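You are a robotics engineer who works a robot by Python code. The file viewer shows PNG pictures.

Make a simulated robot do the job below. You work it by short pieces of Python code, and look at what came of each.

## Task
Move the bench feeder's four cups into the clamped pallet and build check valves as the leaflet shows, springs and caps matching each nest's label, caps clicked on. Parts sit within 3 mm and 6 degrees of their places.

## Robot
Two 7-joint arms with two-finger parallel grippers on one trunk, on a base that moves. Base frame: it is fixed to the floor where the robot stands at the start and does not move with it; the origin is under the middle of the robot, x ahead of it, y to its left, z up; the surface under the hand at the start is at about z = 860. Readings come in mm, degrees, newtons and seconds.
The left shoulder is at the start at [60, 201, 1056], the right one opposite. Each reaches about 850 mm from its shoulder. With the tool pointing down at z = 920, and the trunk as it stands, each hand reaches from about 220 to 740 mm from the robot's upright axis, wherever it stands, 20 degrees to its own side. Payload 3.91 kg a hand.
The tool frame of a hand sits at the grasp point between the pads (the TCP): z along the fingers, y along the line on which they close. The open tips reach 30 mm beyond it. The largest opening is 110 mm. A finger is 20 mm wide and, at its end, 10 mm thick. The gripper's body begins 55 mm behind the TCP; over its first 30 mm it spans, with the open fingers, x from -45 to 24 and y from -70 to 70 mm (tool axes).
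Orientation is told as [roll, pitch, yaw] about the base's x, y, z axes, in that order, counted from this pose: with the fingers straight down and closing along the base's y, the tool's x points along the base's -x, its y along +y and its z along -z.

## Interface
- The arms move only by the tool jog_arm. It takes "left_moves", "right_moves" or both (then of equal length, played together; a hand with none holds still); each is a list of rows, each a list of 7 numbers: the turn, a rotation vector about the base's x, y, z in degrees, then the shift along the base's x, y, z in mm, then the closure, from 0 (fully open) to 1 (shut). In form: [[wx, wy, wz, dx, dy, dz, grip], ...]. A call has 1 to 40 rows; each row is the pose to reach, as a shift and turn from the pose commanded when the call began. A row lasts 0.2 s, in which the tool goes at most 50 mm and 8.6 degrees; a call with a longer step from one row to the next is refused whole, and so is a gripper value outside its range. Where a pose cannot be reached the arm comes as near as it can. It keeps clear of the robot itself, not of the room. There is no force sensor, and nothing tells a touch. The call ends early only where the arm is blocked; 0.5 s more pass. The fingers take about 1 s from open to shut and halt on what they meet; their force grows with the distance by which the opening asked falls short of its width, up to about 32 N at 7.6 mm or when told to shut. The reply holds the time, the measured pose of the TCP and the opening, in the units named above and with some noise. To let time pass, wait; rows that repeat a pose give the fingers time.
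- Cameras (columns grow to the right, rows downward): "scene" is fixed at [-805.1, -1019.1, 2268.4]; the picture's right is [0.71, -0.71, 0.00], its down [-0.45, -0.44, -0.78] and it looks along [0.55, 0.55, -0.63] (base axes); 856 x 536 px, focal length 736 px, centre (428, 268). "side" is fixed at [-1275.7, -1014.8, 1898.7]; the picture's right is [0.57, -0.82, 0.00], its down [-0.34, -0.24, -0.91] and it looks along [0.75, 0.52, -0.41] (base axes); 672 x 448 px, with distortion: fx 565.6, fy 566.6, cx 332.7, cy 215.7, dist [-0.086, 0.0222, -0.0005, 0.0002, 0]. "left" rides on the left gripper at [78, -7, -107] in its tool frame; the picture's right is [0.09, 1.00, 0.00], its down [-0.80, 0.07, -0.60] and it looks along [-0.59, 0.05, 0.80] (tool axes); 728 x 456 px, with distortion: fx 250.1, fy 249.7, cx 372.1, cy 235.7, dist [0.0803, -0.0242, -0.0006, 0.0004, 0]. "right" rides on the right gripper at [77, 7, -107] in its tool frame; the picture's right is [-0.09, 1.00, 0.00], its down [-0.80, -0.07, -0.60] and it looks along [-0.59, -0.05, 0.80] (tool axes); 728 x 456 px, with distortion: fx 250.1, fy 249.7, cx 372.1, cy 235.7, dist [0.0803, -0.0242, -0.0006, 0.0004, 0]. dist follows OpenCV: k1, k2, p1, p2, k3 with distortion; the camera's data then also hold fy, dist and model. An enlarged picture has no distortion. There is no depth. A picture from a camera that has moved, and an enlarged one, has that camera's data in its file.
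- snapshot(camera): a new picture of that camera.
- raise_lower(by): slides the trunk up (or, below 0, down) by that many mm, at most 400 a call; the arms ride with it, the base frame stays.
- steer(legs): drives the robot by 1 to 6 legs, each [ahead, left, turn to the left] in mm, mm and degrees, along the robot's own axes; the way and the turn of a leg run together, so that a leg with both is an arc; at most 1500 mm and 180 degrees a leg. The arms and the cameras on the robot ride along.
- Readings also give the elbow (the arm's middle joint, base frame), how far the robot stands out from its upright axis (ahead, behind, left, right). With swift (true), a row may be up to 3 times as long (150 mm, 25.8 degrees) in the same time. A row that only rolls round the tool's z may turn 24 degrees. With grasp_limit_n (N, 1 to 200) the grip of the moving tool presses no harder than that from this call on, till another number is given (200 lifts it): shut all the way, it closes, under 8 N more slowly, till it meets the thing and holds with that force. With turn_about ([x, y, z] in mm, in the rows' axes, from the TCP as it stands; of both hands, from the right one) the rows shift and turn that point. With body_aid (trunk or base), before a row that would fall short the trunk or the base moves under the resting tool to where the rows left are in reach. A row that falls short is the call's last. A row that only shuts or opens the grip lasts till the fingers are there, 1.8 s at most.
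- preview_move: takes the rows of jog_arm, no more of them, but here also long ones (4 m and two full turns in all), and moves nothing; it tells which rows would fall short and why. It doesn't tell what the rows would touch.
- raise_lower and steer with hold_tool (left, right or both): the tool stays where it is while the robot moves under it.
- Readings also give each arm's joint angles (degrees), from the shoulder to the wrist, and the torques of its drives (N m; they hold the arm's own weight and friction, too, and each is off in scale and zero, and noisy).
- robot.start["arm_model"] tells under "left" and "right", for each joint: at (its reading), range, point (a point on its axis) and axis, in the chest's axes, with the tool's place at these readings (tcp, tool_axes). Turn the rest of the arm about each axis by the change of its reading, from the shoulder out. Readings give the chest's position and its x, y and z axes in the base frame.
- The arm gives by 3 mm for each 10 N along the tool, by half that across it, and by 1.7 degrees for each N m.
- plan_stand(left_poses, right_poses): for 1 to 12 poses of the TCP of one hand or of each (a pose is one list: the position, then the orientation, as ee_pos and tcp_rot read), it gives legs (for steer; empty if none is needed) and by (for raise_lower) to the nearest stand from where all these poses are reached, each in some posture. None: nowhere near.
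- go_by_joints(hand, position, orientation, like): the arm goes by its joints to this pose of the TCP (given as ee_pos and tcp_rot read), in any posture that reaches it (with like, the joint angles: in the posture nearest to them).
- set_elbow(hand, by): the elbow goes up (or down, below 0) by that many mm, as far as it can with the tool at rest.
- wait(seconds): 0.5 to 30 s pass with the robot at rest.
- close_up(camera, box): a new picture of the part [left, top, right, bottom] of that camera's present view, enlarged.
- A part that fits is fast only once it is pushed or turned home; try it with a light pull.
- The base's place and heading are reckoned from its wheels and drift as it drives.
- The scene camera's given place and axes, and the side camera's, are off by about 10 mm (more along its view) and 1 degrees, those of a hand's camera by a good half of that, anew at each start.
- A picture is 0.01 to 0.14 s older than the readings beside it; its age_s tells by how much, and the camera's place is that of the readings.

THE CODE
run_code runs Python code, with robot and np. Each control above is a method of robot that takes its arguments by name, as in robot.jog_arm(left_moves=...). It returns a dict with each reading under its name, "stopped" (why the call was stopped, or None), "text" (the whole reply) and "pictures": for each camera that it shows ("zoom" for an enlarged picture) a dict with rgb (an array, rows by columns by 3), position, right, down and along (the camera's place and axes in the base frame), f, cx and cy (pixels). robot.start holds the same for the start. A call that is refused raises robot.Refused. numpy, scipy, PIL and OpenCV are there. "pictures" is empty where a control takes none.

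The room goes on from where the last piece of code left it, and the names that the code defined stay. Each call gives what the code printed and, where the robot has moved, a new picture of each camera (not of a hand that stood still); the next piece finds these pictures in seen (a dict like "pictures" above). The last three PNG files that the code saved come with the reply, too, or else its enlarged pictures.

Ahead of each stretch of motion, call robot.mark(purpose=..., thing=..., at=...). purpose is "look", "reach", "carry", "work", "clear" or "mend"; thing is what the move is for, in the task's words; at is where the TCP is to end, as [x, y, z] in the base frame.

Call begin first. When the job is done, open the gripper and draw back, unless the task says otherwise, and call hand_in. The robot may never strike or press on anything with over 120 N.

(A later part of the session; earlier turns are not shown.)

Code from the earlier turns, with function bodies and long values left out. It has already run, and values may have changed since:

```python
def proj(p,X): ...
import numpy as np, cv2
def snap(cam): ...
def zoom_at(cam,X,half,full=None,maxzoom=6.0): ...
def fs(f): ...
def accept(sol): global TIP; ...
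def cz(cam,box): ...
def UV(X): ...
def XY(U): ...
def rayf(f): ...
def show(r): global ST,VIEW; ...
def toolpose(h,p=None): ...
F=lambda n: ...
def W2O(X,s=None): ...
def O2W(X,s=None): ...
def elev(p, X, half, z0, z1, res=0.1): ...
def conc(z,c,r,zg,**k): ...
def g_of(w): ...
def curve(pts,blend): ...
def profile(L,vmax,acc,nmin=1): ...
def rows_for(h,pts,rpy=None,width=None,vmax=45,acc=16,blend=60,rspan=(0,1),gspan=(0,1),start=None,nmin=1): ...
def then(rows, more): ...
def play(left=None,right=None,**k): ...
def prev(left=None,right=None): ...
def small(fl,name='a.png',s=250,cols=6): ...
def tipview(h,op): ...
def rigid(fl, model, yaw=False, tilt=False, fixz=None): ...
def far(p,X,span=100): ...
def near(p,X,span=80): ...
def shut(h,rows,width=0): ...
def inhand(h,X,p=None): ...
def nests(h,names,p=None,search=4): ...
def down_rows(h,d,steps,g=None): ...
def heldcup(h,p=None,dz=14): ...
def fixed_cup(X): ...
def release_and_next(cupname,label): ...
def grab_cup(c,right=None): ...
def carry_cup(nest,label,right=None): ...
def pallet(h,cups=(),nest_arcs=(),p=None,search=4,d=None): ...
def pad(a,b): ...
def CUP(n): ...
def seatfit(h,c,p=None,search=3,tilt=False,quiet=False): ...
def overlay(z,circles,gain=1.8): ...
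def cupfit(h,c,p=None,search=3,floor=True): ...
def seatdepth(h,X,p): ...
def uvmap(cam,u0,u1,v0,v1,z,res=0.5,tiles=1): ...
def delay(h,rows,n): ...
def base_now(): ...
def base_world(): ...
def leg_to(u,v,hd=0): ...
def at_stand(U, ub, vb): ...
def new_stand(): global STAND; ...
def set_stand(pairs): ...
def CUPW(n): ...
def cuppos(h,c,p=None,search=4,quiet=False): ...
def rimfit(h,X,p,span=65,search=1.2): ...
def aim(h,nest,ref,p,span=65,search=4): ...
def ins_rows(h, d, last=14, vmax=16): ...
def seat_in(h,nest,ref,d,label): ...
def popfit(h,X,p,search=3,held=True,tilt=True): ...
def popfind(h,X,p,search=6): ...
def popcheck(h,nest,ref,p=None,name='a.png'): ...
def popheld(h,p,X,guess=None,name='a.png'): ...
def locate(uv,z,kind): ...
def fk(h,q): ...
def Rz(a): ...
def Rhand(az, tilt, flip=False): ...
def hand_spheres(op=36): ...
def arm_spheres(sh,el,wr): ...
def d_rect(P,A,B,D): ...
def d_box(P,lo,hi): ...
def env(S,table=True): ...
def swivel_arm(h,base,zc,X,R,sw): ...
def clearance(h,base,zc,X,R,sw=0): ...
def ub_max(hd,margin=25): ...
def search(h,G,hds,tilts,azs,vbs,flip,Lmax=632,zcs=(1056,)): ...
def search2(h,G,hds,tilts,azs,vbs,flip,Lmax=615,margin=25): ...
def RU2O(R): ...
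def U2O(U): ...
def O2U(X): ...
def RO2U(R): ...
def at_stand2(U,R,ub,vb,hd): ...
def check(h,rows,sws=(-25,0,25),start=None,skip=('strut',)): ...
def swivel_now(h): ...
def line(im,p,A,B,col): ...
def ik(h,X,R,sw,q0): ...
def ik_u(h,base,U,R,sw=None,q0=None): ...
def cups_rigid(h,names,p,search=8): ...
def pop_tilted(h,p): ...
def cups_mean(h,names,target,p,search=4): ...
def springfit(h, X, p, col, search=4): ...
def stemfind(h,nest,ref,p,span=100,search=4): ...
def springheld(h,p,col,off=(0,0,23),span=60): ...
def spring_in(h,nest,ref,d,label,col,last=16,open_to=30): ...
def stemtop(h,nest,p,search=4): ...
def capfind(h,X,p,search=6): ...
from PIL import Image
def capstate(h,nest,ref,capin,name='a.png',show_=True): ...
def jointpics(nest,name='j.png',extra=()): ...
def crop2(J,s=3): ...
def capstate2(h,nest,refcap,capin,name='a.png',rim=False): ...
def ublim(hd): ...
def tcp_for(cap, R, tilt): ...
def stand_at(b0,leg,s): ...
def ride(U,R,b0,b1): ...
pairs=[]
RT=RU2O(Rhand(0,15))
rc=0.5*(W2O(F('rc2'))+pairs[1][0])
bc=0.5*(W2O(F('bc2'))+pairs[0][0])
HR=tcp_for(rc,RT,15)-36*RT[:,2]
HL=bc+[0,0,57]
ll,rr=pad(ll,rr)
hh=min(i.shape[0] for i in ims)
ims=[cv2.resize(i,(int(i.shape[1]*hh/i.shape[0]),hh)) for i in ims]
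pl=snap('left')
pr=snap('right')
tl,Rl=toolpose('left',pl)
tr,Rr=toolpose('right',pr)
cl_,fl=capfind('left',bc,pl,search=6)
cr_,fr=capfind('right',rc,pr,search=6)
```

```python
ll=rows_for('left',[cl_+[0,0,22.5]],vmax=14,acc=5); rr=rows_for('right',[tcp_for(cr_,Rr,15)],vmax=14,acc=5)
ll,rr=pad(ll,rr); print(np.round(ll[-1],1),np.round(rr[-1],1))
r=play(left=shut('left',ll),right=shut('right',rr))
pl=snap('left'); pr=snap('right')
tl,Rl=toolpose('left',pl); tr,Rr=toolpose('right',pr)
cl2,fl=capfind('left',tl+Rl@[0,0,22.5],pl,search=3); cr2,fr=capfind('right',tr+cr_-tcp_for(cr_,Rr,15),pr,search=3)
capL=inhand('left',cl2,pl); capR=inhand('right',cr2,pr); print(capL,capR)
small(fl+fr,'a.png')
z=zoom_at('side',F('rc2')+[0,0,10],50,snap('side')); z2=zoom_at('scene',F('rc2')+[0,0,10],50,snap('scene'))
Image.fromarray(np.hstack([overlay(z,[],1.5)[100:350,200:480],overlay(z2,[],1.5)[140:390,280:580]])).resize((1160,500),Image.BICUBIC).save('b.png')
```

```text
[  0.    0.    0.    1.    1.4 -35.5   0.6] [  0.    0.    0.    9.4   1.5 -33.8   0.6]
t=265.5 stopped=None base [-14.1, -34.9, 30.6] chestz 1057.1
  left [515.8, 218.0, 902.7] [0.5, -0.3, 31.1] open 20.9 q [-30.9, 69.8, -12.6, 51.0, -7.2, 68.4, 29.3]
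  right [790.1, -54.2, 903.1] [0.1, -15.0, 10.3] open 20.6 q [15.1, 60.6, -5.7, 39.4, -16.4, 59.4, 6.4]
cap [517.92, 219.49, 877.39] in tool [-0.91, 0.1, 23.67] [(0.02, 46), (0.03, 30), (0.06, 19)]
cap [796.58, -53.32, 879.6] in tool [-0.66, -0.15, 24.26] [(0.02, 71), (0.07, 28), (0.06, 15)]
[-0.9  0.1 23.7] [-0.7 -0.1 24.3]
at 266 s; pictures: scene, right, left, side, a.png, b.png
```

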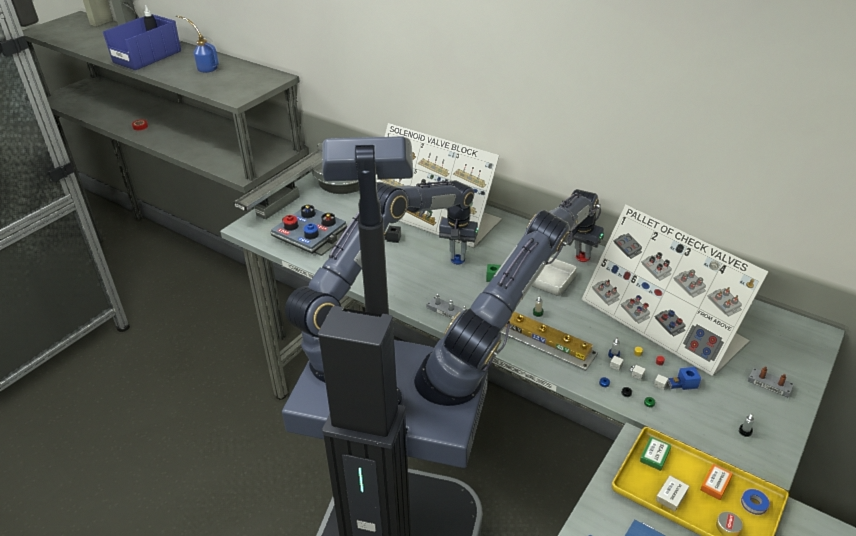

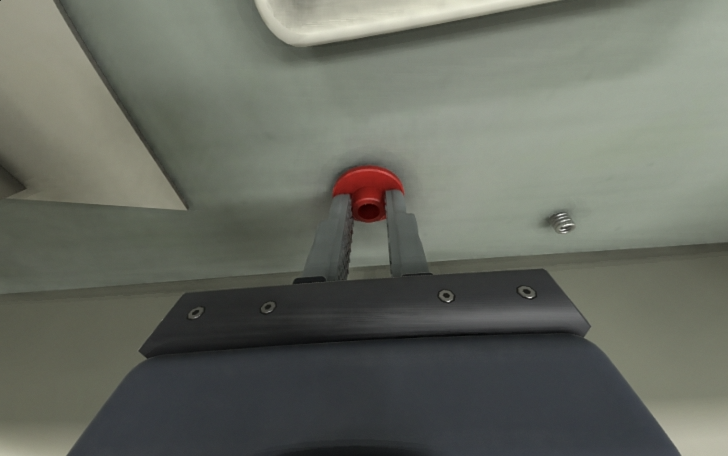

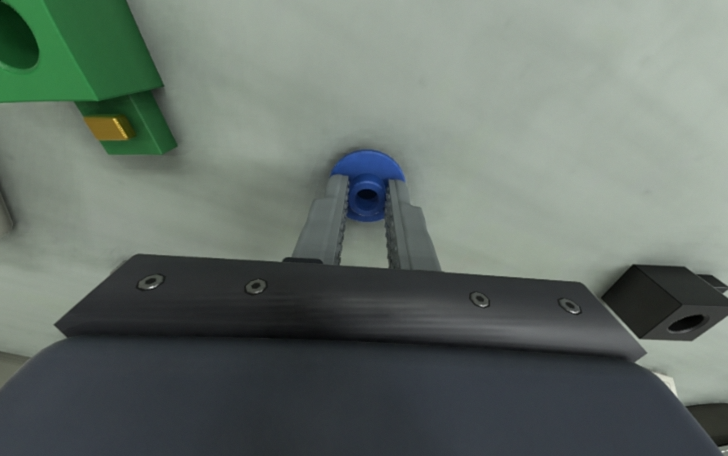

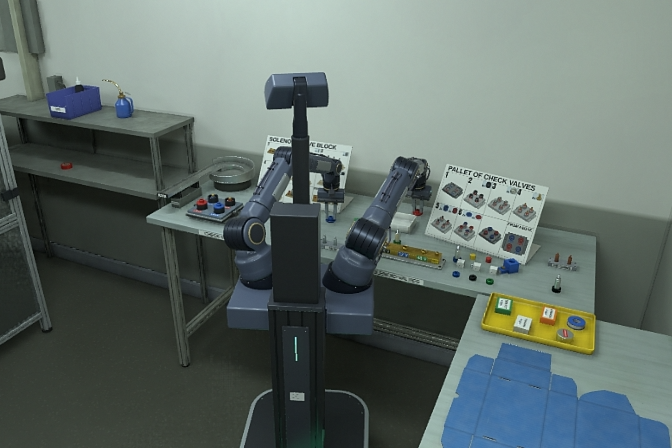

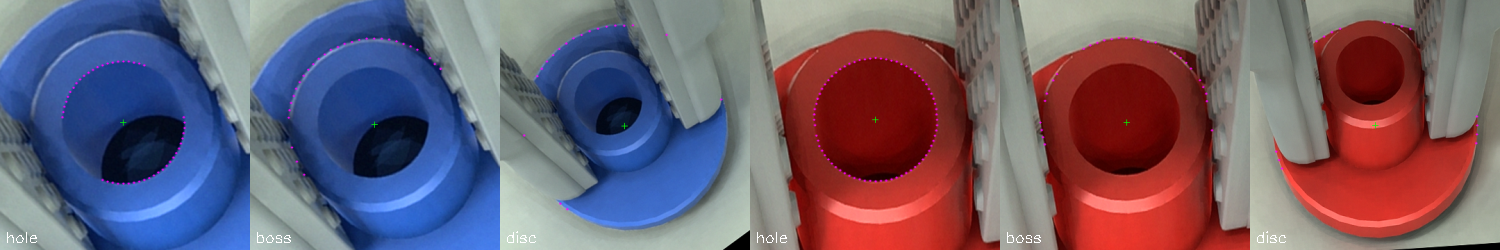

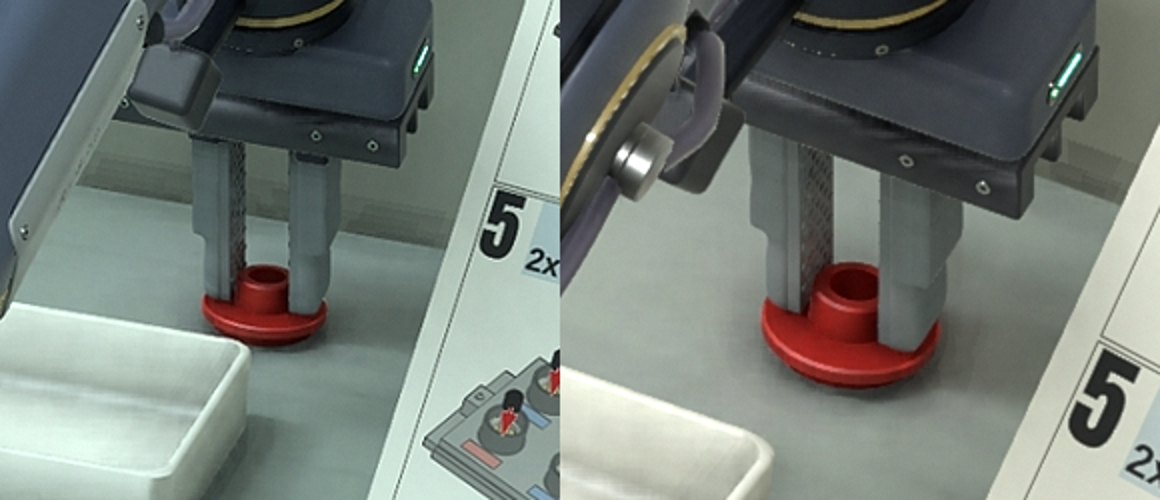

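```python
(u0,v0),h0=base_world(); b0=(u0,v0,h0); SE=(-25,260,h0)
dB=np.array([SE[0]-u0,SE[1]-v0,0]); print(b0,dB)
BLu=UV(CUPW('nBL')); BRu=UV(CUPW('nBR'))
TL=U2O(np.r_[BLu[:2],992.]-dB); TR=U2O(np.array([440,425,1000.])-dB)
RR2=Rz(25)@Rr
ll=rows_for('left',[tl+[0,0,85],TL],vmax=40,acc=13,blend=50)
rr=rows_for('right',[tr-40*Rr[:,2]+[0,0,10],U2O(np.array([690,-166,1005.])),TR],rpy=RR2,vmax=45,acc=13,blend=55,rspan=(0.35,0.95))
check('left',ll); check('right',rr)
ll,rr=pad(ll,rr)
print(np.round([np.linalg.norm(tl+np.array(a[3:6])-tr-np.array(b[3:6])) for a,b in zip(ll,rr)]))
print(np.round([O2U(tr+np.array(b[3:6])) for b in rr])); print(np.round(rr[-1],1)); prev(left=ll,right=rr)
```

```text
(np.float64(-20.11593906975923), np.float64(-25.143075804552815), np.float64(20.35702889072607)) [ -4.9 285.1   0. ]
left clearances {'gcoil': (52, 0, -25), 'table': (54, 0, -25)} max reach 593 rows 11
right clearances {'L2': (38, 2, -25), 'tray': (57, 2, -25), 'table': (55, 0, -25)} max reach 610 rows 15
[385. 381. 374. 380. 383. 381. 379. 377. 371. 354. 324. 287. 259. 242.
 234.]
[[ 766. -187.  912.]
 [ 759. -187.  933.]
 [ 741. -182.  962.]
 [ 709. -171.  988.]
 [ 677. -146. 1002.]
 [ 648. -114. 1004.]
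 [ 621.  -80. 1004.]
 [ 594.  -46. 1003.]
 [ 567.  -13. 1002.]
 [ 540.   21. 1002.]
 [ 513.   55. 1001.]
 [ 486.   89. 1001.]
 [ 464.  115. 1000.]
 [ 451.  133. 1000.]
 [ 445.  140. 1000.]]
[   0.    -0.    25.  -375.6  264.6   97.1    1. ]
preview: every row is in reach
at 266 s; pictures: scene, side
```

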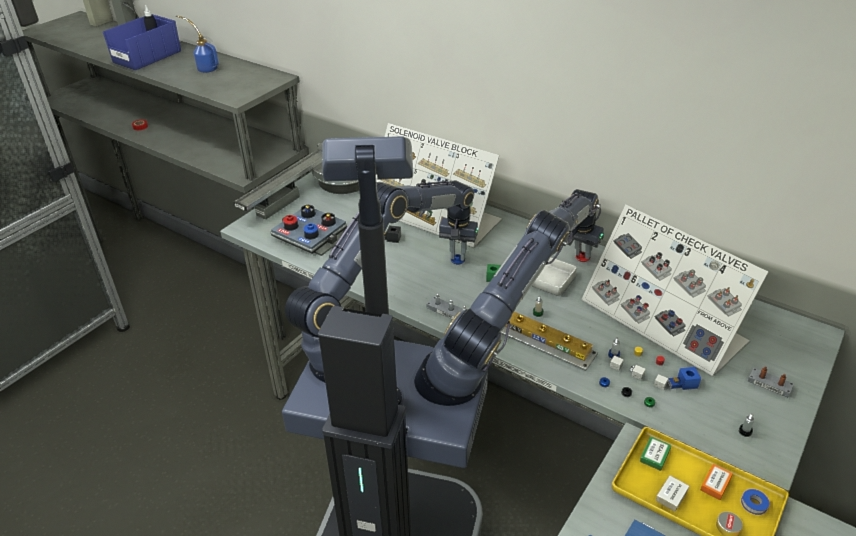

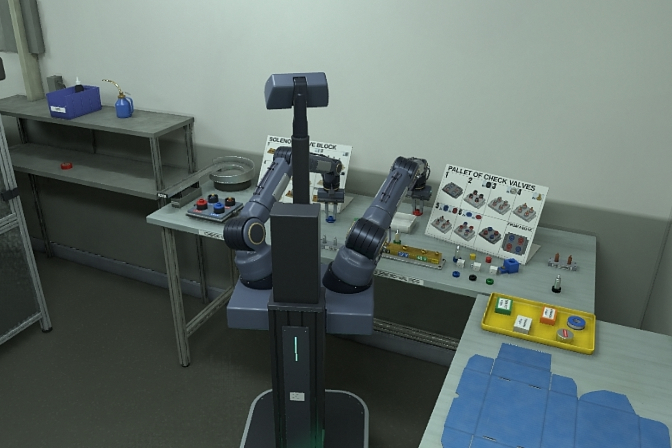

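```python
robot.mark(purpose='carry',thing='blue cap to back-left nest, red cap to back-right nest',at=[float(x) for x in CUP('nBL')+[0,0,38.8]])
r=play(left=ll,right=rr)
pl=snap('left'); pr=snap('right')
tl,Rl=toolpose('left',pl); tr,Rr=toolpose('right',pr)
cl2,fl=capfind('left',tl+Rl@capL,pl,search=3); cr2,fr=capfind('right',tr+Rr@capR,pr,search=3)
print(O2U(tl),O2U(tr),leg_to(*SE))
small(fl+fr,'a.png')
```

```text
t=269.6 stopped=None base [-14.1, -34.8, 30.6] chestz 1057.0
  left [381.6, 441.7, 992.9] [0.4, -0.3, 31.1] open 20.9 q [-12.9, 44.4, -15.4, 66.8, -10.4, 70.3, 5.8]
  right [414.0, 210.3, 1001.3] [0.2, -14.8, 35.1] open 20.5 q [-31.8, 37.5, -1.6, 92.1, -29.6, 50.3, 42.4]
cap [383.11, 442.25, 966.44] in tool [-1.89, 0.14, 25.06] [(0.06, 48), (0.03, 26), (0.03, 11)]
cap [421.03, 215.65, 977.1] in tool [-0.62, -0.11, 24.29] [(0.03, 63), (0.06, 26), (0.04, 18)]
[453.8 372.8 991.5] [ 446.4  141.2 1000.4] [94.5625145464764, 268.9468768174502, 0.0]
at 270 s; pictures: scene, right, left, side, a.png
```

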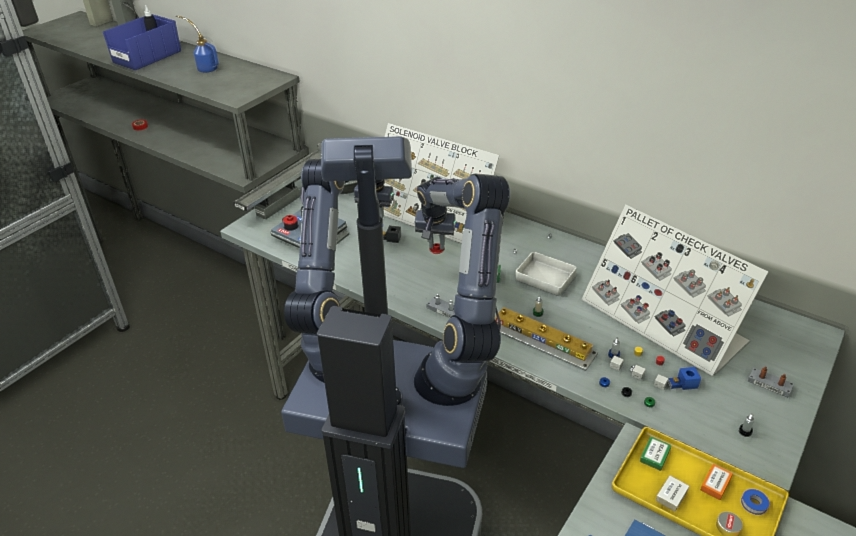

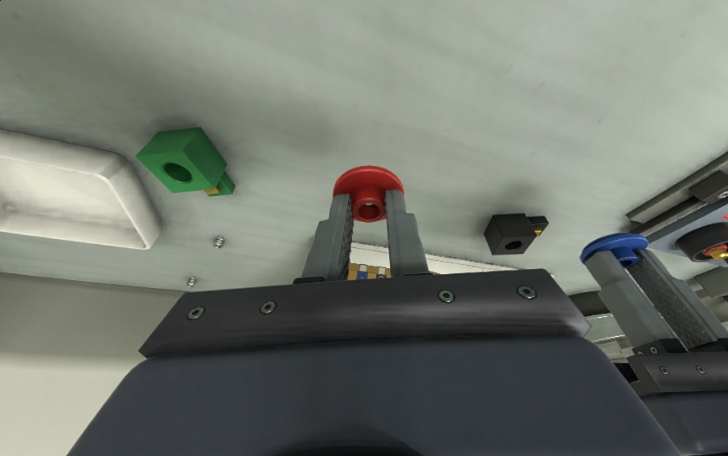

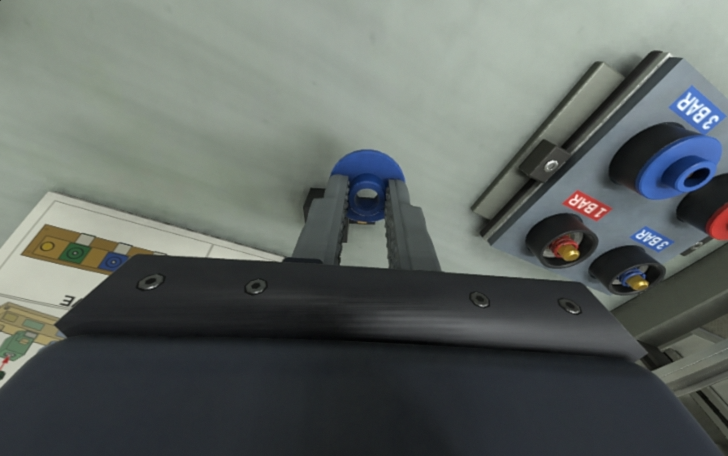

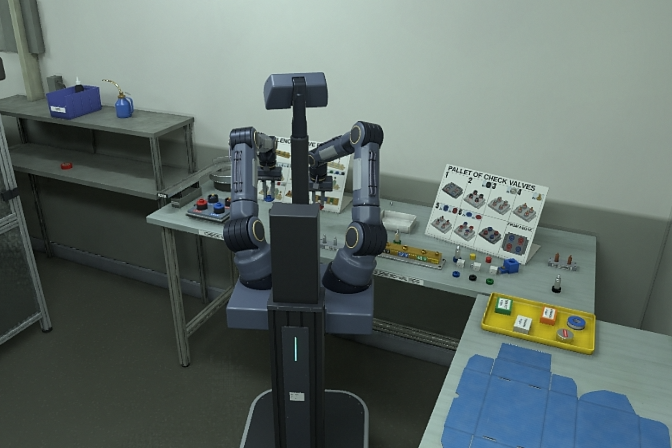

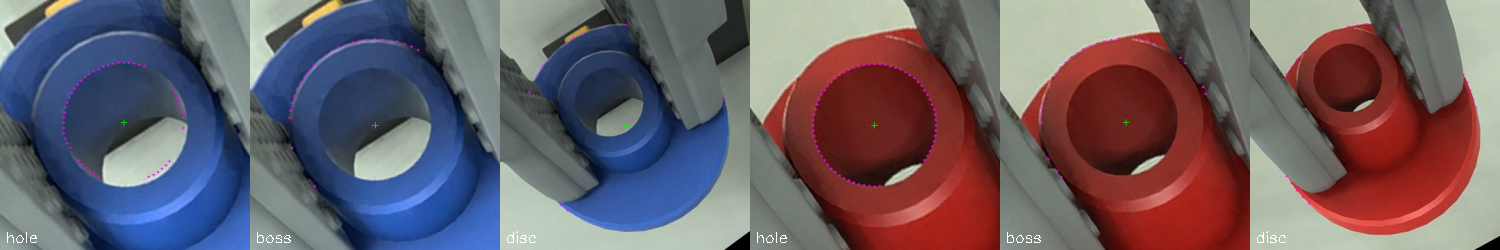

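```python
XBR,f1=cuppos('left',CUP('nBR'),pl,6); XBL,f2=cuppos('left',CUP('nBL'),pl,6)
print(XBR-CUP('nBR'),XBL-CUP('nBL'))
small(f1+f2,'a.png')
d=(XBL-tl)[:2]; hd_=np.radians(ST['robot x, y, heading'][2])
leg=[float(d[0]*np.cos(hd_)+d[1]*np.sin(hd_)),float(-d[0]*np.sin(hd_)+d[1]*np.cos(hd_)),0.0]; print(leg, stand_at(b0,leg,1))
```

```text
cup [342.27, 633.78, 916.07] rms 0.07 n 64
cup [325.11, 720.69, 916.22] rms 0.09 n 56
[-0.2 -1.5 -0.4] [-1.5 -1.2 -0.2]
[93.84604040940803, 269.49247911220004, 0.0] (np.float64(-25.87930582670424), np.float64(260.16388030095254), np.float64(20.35702889072607))
at 270 s; pictures: a.png
```

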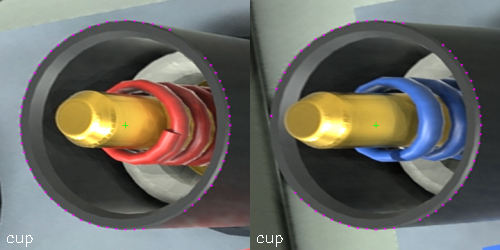

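```python
r=robot.steer(legs=[leg]); show(r); new_stand()
pl=snap('left'); pr=snap('right')
ims=[]
for n in ('nFR','nFL'):
    X=CUP(n)+[0,0,16.3]; z=zoom_at('left',X,50,pl)
    ims.append(overlay(z,[(X,10.9,(255,255,0)),(X-[0,0,11],22.8,(0,255,0))],1.4))
for n in ('nBR','nBL'):
    X=CUP(n); z=zoom_at('left',X,50,pl)
    ims.append(overlay(z,[(X+[0,0,.9],22.9,(255,255,0))],1.6))
ims=[cv2.resize(i,(600,376)) for i in ims]
Image.fromarray(np.vstack([np.hstack(ims[:2]),np.hstack(ims[2:])])).save('a.png')
```

```text
t=271.9 stopped=None base [-74.2, 243.8, 30.3] chestz 1058.3
  left [326.6, 722.2, 992.7] [0.4, -0.3, 30.9] open 20.9 q [-12.8, 44.5, -15.3, 66.6, -10.4, 70.5, 5.7]
  right [359.8, 491.9, 1001.0] [-0.1, -14.9, 35.2] open 20.5 q [-32.0, 37.6, -1.8, 92.2, -29.8, 50.3, 42.6]
at 272 s; pictures: scene, right, left, side, a.png
```

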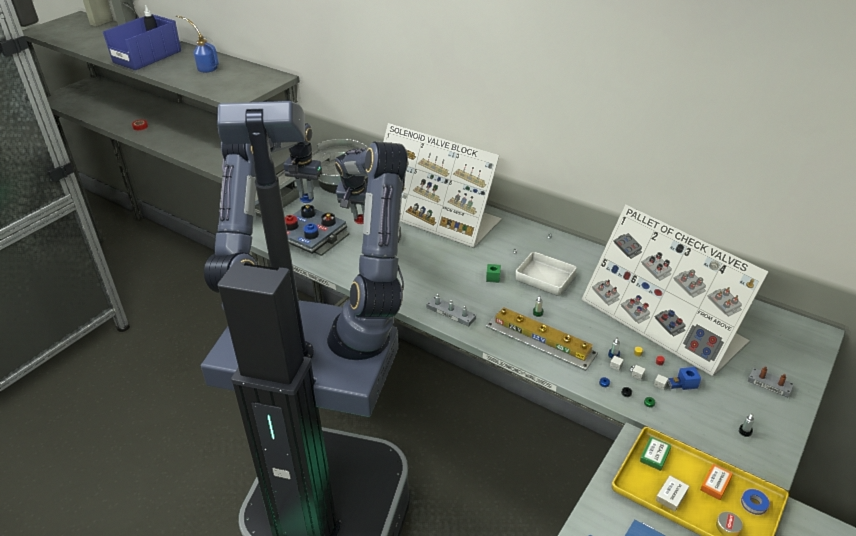

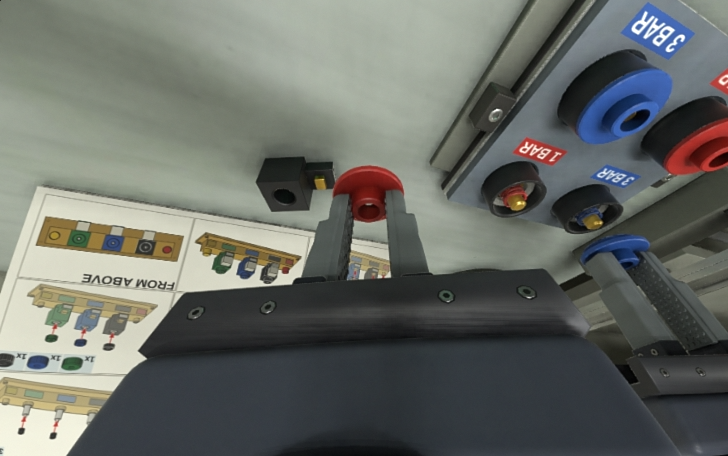

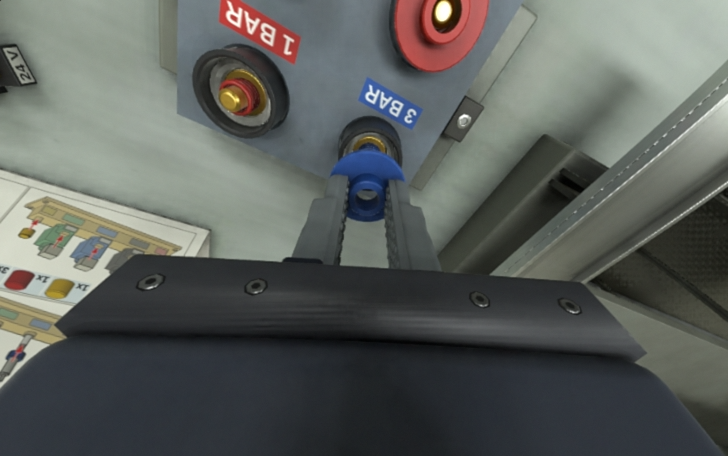

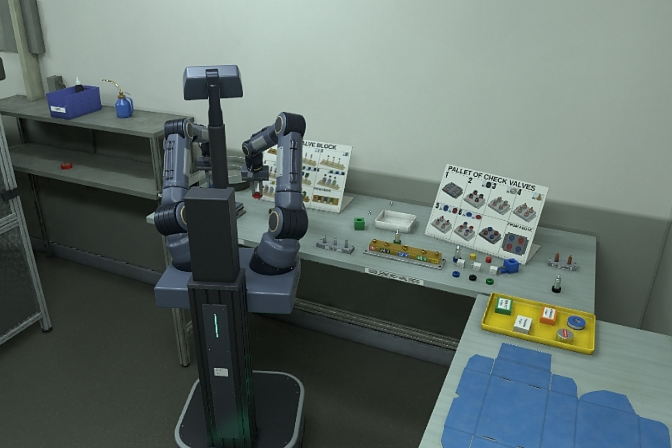

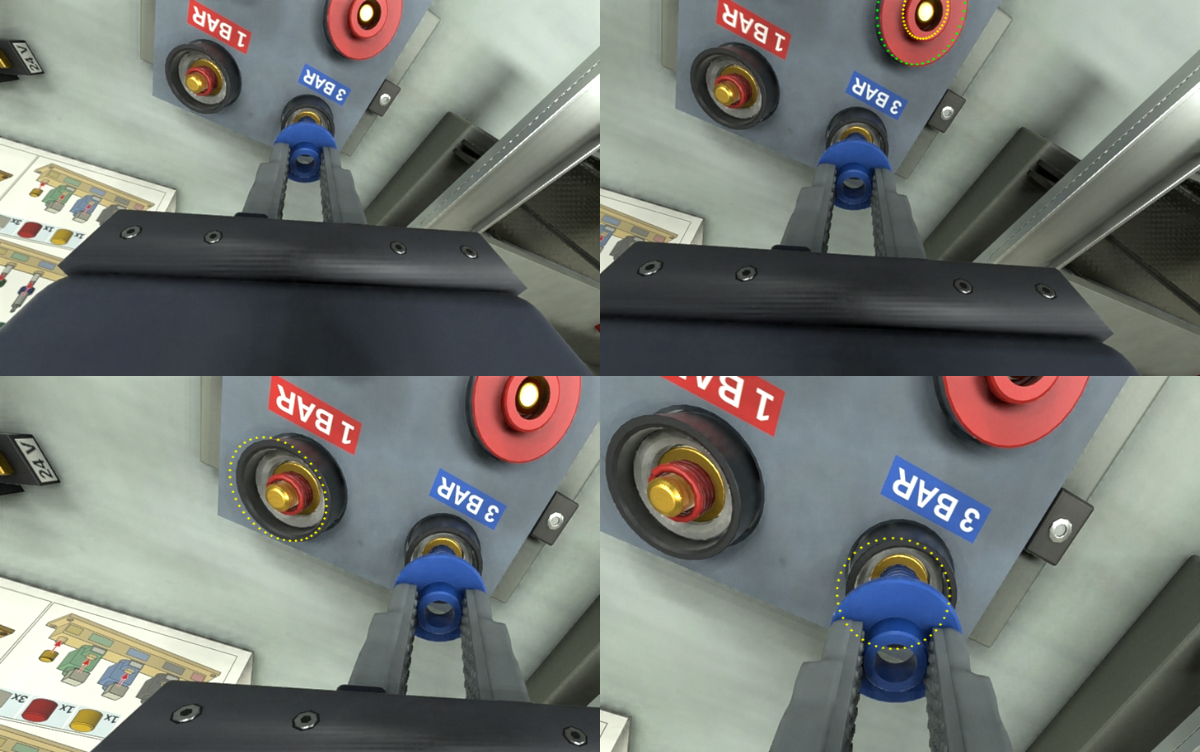

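```python
tl,Rl=toolpose('left',pl)
XBR,f1=cuppos('left',CUP('nBR'),pl,6)
XR1,f3=cuppos('right',CUP('nBR'),pr,6); XR2,f4=cuppos('right',CUP('nBL'),pr,6)
print('BL-BR by right',XR2-XR1,'earlier by left',XBL-np.array([342.27,633.78,916.07]),'nominal',CUP('nBL')-CUP('nBR'))
G=XBR+(XR2-XR1)
X,f2=rimfit('left',G,pl,70,1.2); print('G',G,'X',X)
c2,f5=capfind('left',tl+Rl@[-0.9,0.1,23.2],pl,search=1.5)
f2=f2 if isinstance(f2,list) else [f2]
small(f1+f2+f5+f4,'a.png')
z=zoom_at('left',tl+Rl@[0,0,30],28,pl)
Image.fromarray(overlay(z,[(c2,6.9,(255,255,0)),(c2-[0,0,11],22.0,(0,255,0)),(c2-[0,0,15.4],22.8,(255,0,255))],1.6)).save('b.png')
z=zoom_at('right',0.5*(c2+X),50,pr)
Image.fromarray(overlay(z,[],1.6)).save('c.png')
```

```text
cup [342.03, 637.37, 915.36] rms 0.07 n 60
cup [342.21, 637.15, 917.26] rms 0.06 n 66
cup [326.44, 730.02, 914.38] rms 0.06 n 48
BL-BR by right [-15.8  92.9  -2.9] earlier by left [-17.2  86.9   0.2] nominal [-15.9  86.6   0. ]
rim C=[325.66, 729.29, 913.38] r=22.88 rms=0.13 n=11
G [326.3 730.2 912.5] X [325.7 729.3 912.5]
cap [328.39, 724.27, 967.22] in tool [-0.88, 0.06, 23.54] [(0.03, 45), (0.04, 27), (0.09, 16)]
at 272 s; pictures: a.png, b.png, c.png
```

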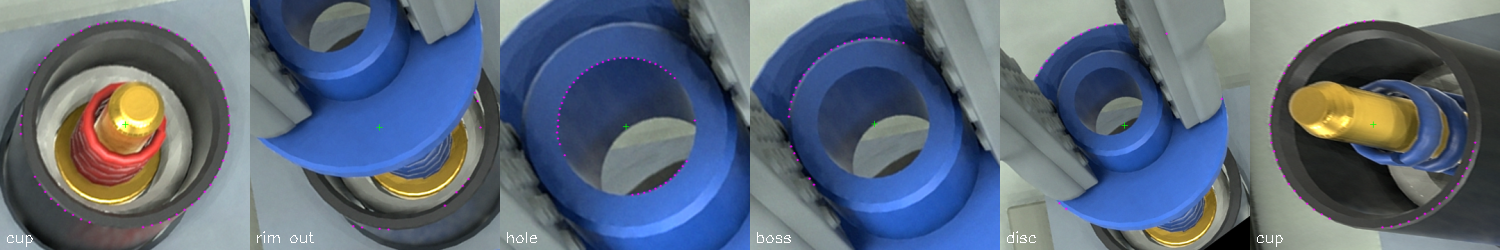

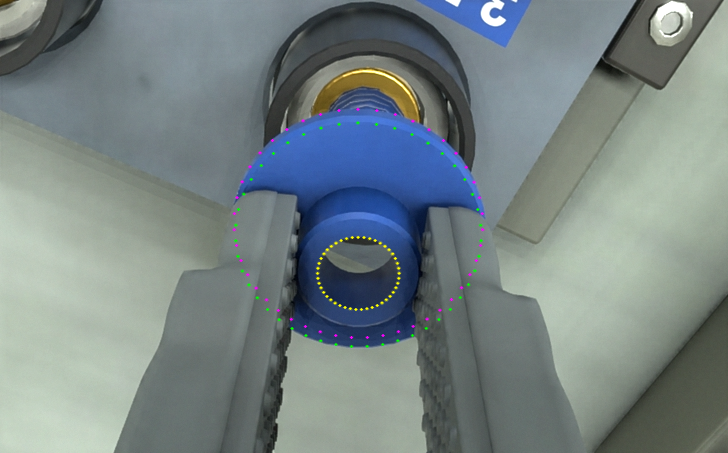

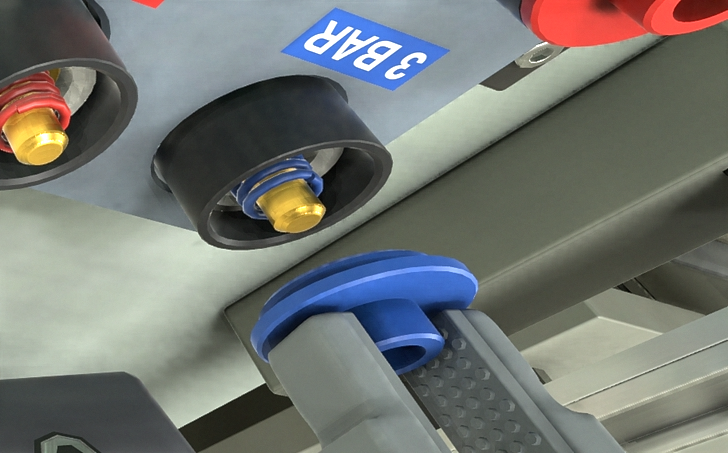

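```python
capL=np.array([-0.88,0.06,23.55])
G=XBR+[-17.0,86.8,0.0]
X,f2=rimfit('left',G,pl,70,1.3); print('G',G,'X',X,'cap-cup',tl+Rl@capL-X)
XR2,f4=cuppos('right',XR1+[-17,86.8,0],pr,1.5); print(XR2-XR1)
f2=f2 if isinstance(f2,list) else [f2]
small(f2+f4,'a.png',s=350)
set_stand([(XBR,CUPW('nBR')),(X,CUPW('nBL'))])
z=zoom_at('left',X,30,pl)
Image.fromarray(overlay(z,[(X+[0,0,.9],22.9,(255,255,0))],1.6)).save('b.png')
```

```text
rim C=[325.07, 724.67, 916.26] r=22.88 rms=0.05 n=25
G [325.  724.2 915.4] X [325.1 724.7 915.4] cap-cup [ 3.3 -0.4 51.8]
cup [326.43, 729.91, 914.42] rms 0.05 n 47
[-15.8  92.8  -2.8]
stand 12 [-4.64, 7.11, 0.46] res [0.5, -0.3, -0.5, 0.3, -0.2] base uv (array([-29.7, 258. ]), np.float64(19.96186080129229))
at 272 s; pictures: a.png, b.png
```

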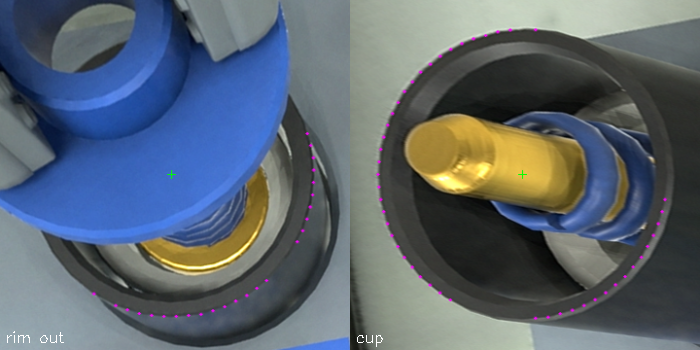

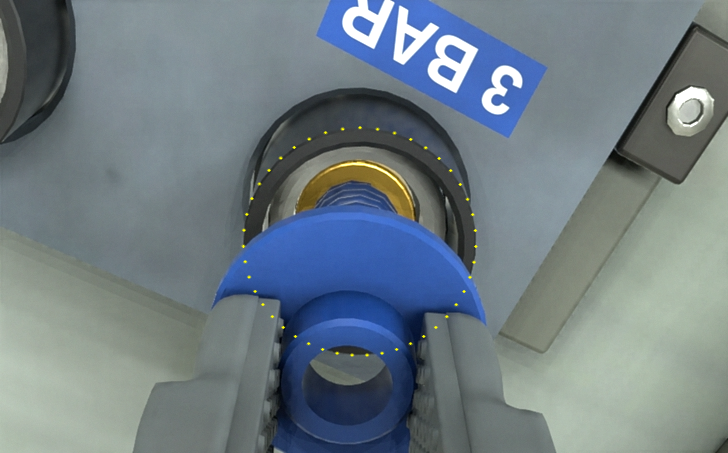

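```python
ll=[[0,0,0,-0.8,0.1,-3,1],[0,0,0,-2.0,0.3,-9.5,1],[0,0,0,-2.7,0.35,-16.5,1],[0,0,0,-2.7,0.35,-21.5,1],[0,0,0,-2.8,0.35,-25,1],[0,0,0,-3.1,0.4,-27.5,1],[0,0,0,-3.2,0.4,-28.7,1]]
r=play(left=ll); print(r['left_joint torques'])
pl=snap('left'); tl,Rl=toolpose('left',pl)
c2,f5=capfind('left',tl+Rl@capL,pl,search=1.5)
XBR,f1=cuppos('left',CUP('nBR'),pl,4); G=XBR+[-17.0,87.2,0.0]
X,f2=rimfit('left',G,pl,50,1.0); print('cap-G',tl+Rl@capL-G,'cap-cup',tl+Rl@capL-X)
z=zoom_at('left',X,30,pl); Image.fromarray(overlay(z,[(X+[0,0,.9],22.9,(255,255,0))],1.6)).save('a.png')
pr=snap('right'); z=zoom_at('right',X+[0,0,5],36,pr); K0=overlay(z,[],1.8); Image.fromarray(K0).save('b.png')
```

```text
t=273.6 stopped=None base [-74.2, 243.7, 30.3] chestz 1058.3
  left [324.0, 721.6, 963.8] [0.4, -0.3, 30.9] open 20.9 q [-11.7, 45.9, -15.3, 69.4, -10.4, 66.0, 5.7]
  right [358.8, 489.6, 1001.5] [0.0, -15.0, 35.2] open 20.5 q [-32.0, 37.6, -1.8, 92.2, -29.9, 50.3, 42.6]
[-5.21, -15.3, 1.26, -5.35, 0.04, -0.05, 0.04]
cap [324.53, 724.21, 938.73] in tool [-0.66, 0.04, 23.19] [(0.02, 57), (0.03, 28), (0.08, 17)]
cup [341.4, 637.18, 915.4] rms 0.06 n 58
rim C=[324.57, 725.11, 916.3] r=22.88 rms=0.14 n=17
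cap-G [ 0.3 -0.  23. ] cap-cup [ 0.1 -0.8 23. ]
at 274 s; pictures: scene, left, side, a.png, b.png
```

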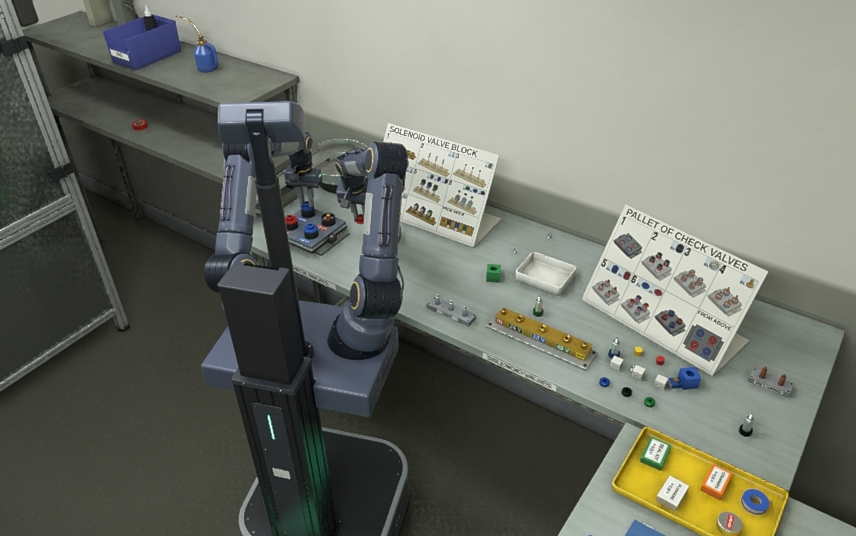

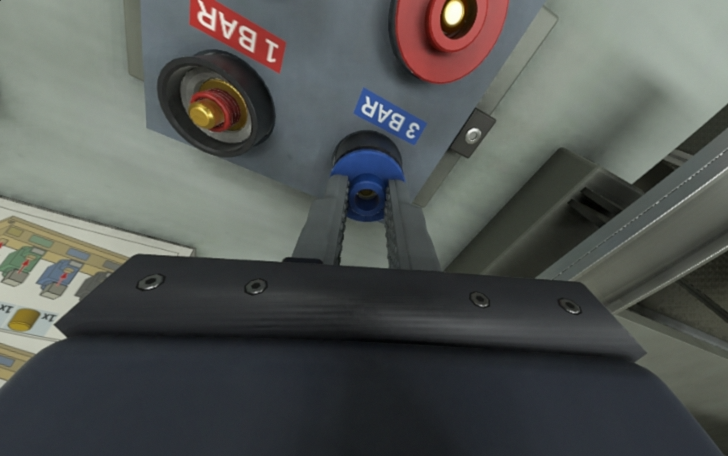

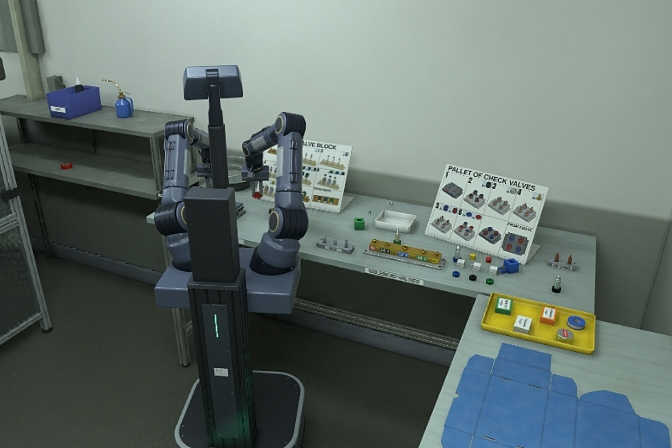

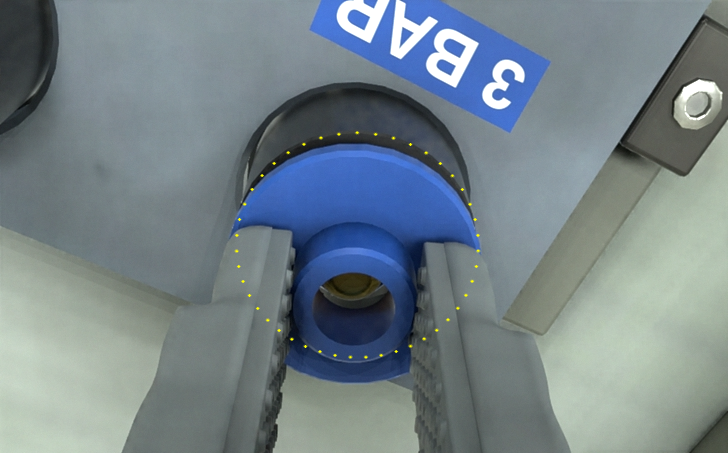

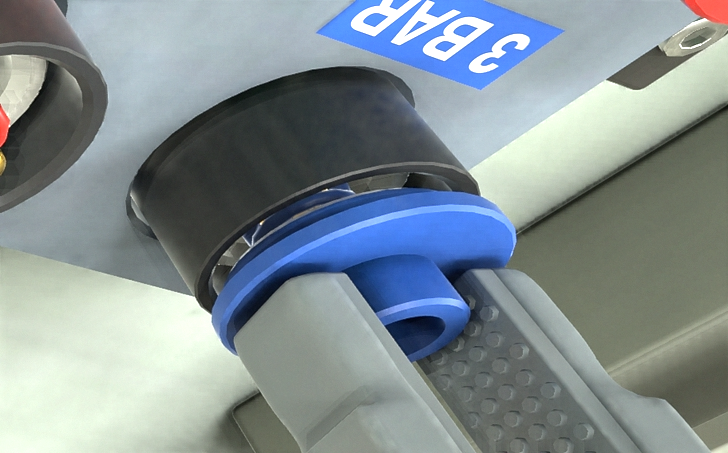

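```python
robot.mark(purpose='work',thing='press blue cap home on back-left cup',at=[324.0,722.0,956.5])
ll=[[0,0,0,-0.1,0.3,-2,1],[0,0,0,-0.1,0.4,-5,1],[0,0,0,-0.1,0.4,-8.5,1],[0,0,0,-0.1,0.4,-12,1],[0,0,0,-0.1,0.4,-15.5,1],[0,0,0,-0.1,0.4,-17.5,1]]
r=play(left=ll); print(r['left_joint torques'])
c,G,t,pl=capstate('left','nBL','nBR',capL)
pr=snap('right'); z=zoom_at('right',X+[0,0,5],36,pr); K1=overlay(z,[],1.8); Image.fromarray(K1).save('b.png')
```

```text
t=275.0 stopped=None base [-74.3, 243.7, 30.3] chestz 1058.1
  left [324.3, 722.5, 956.8] [0.4, -0.5, 30.8] open 20.9 q [-11.3, 46.6, -15.3, 69.6, -10.4, 64.8, 5.6]
  right [358.7, 488.9, 1000.9] [0.0, -15.0, 35.2] open 20.5 q [-31.9, 37.8, -1.8, 92.1, -29.8, 50.2, 42.5]
[-3.05, -5.54, 1.02, 0.37, 0.34, -0.44, 0.06]
cap [325.38, 723.59, 930.36] in tool [-1.26, 0.06, 24.12] [(0.03, 50), (0.03, 26), (0.03, 14)]
cup [341.85, 635.97, 914.87] rms 0.05 n 58
cap rel. nest (by nBR) [-0.4  1.  15.5]  tcp rel. [-1.6  0.1 39.6]  nominal in-hand [-0.8  0.8 16. ]
at 275 s; pictures: scene, left, side, a.png, b.png
```

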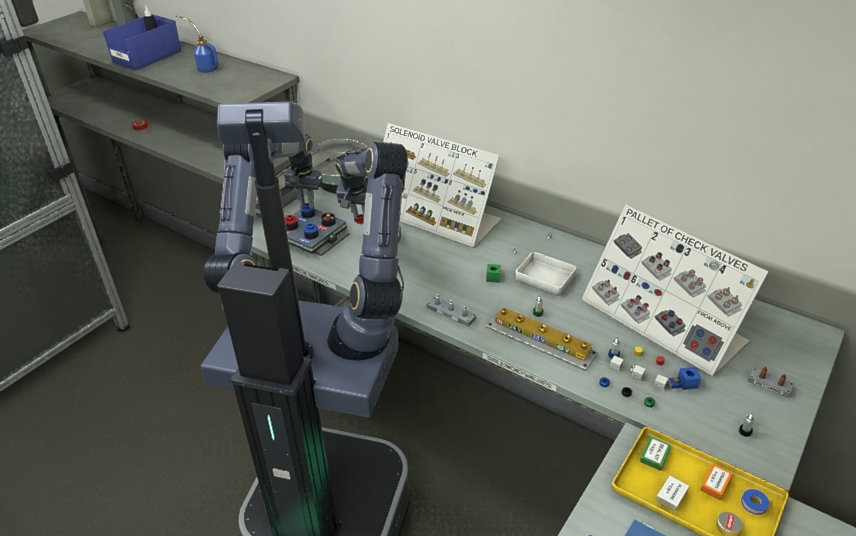

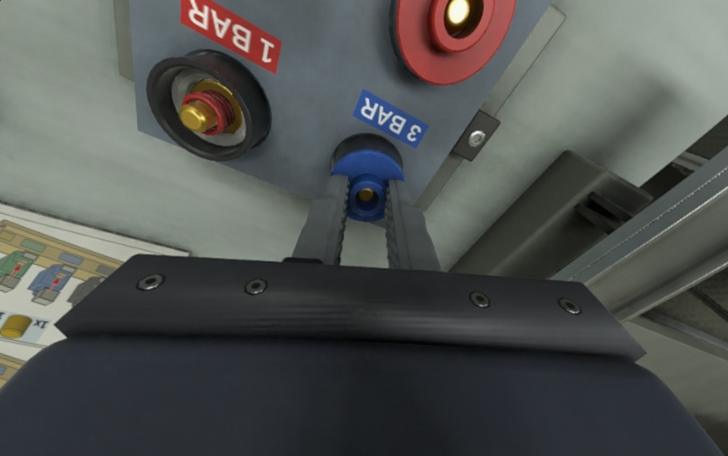

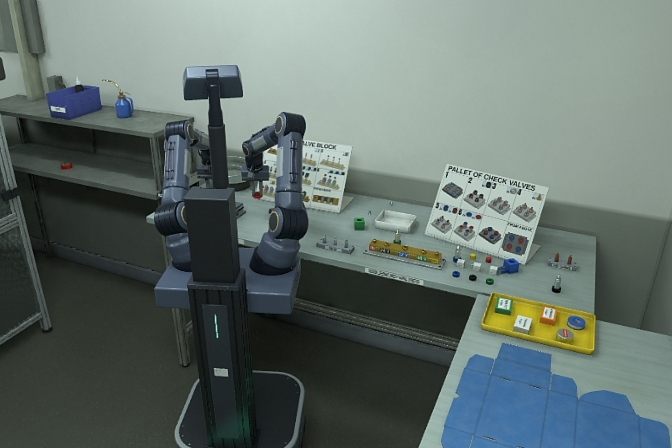

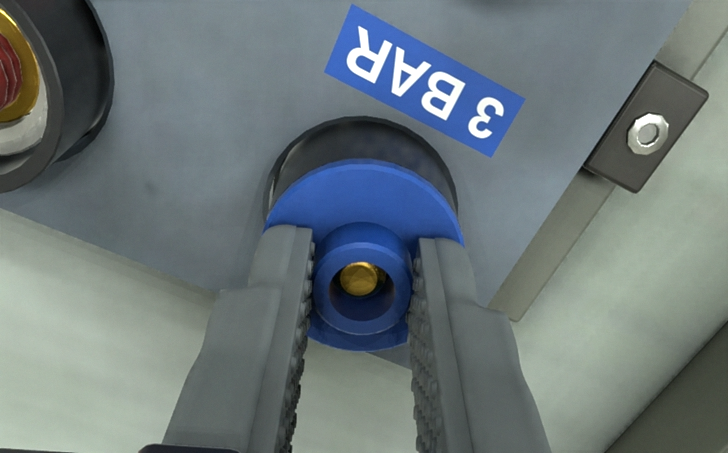

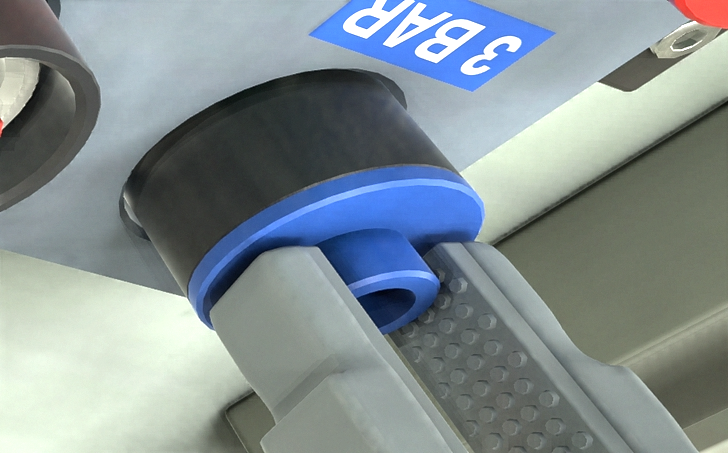

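```python
robot.mark(purpose='work',thing='light pull on blue cap, back-left',at=[324.0,722.0,960.3])
r=play(left=[[0,0,0,0,0,4,1],[0,0,0,0,0,9,1],[0,0,0,0,0,12.2,1],[0,0,0,0,0,14,1]])
c,G,t,pl=capstate('left','nBL','nBR',capL,show_=False)
pr=snap('right'); z=zoom_at('right',X+[0,0,5],36,pr); K2=overlay(z,[],1.8); Image.fromarray(np.hstack([K1,K2])).save('b.png')
```

```text
t=276.1 stopped=None base [-74.2, 243.7, 30.3] chestz 1057.2
  left [323.8, 723.4, 959.6] [0.4, -0.4, 30.9] open 20.9 q [-11.6, 46.0, -15.3, 69.8, -10.5, 65.4, 5.7]
  right [359.0, 489.2, 999.4] [0.0, -15.0, 35.2] open 20.5 q [-32.0, 37.5, -1.8, 92.2, -29.8, 50.3, 42.6]
cap [325.77, 724.21, 934.19] in tool [-1.65, 0.05, 24.85] [(0.03, 52), (0.04, 29), (0.06, 18)]
cup [342.08, 636.65, 915.97] rms 0.06 n 56
cap rel. nest (by nBR) [-0.3  1.  18.2]  tcp rel. [-1.7 -0.1 43. ]  nominal in-hand [-0.9  0.6 19.5]
at 276 s; pictures: scene, left, side, b.png
```

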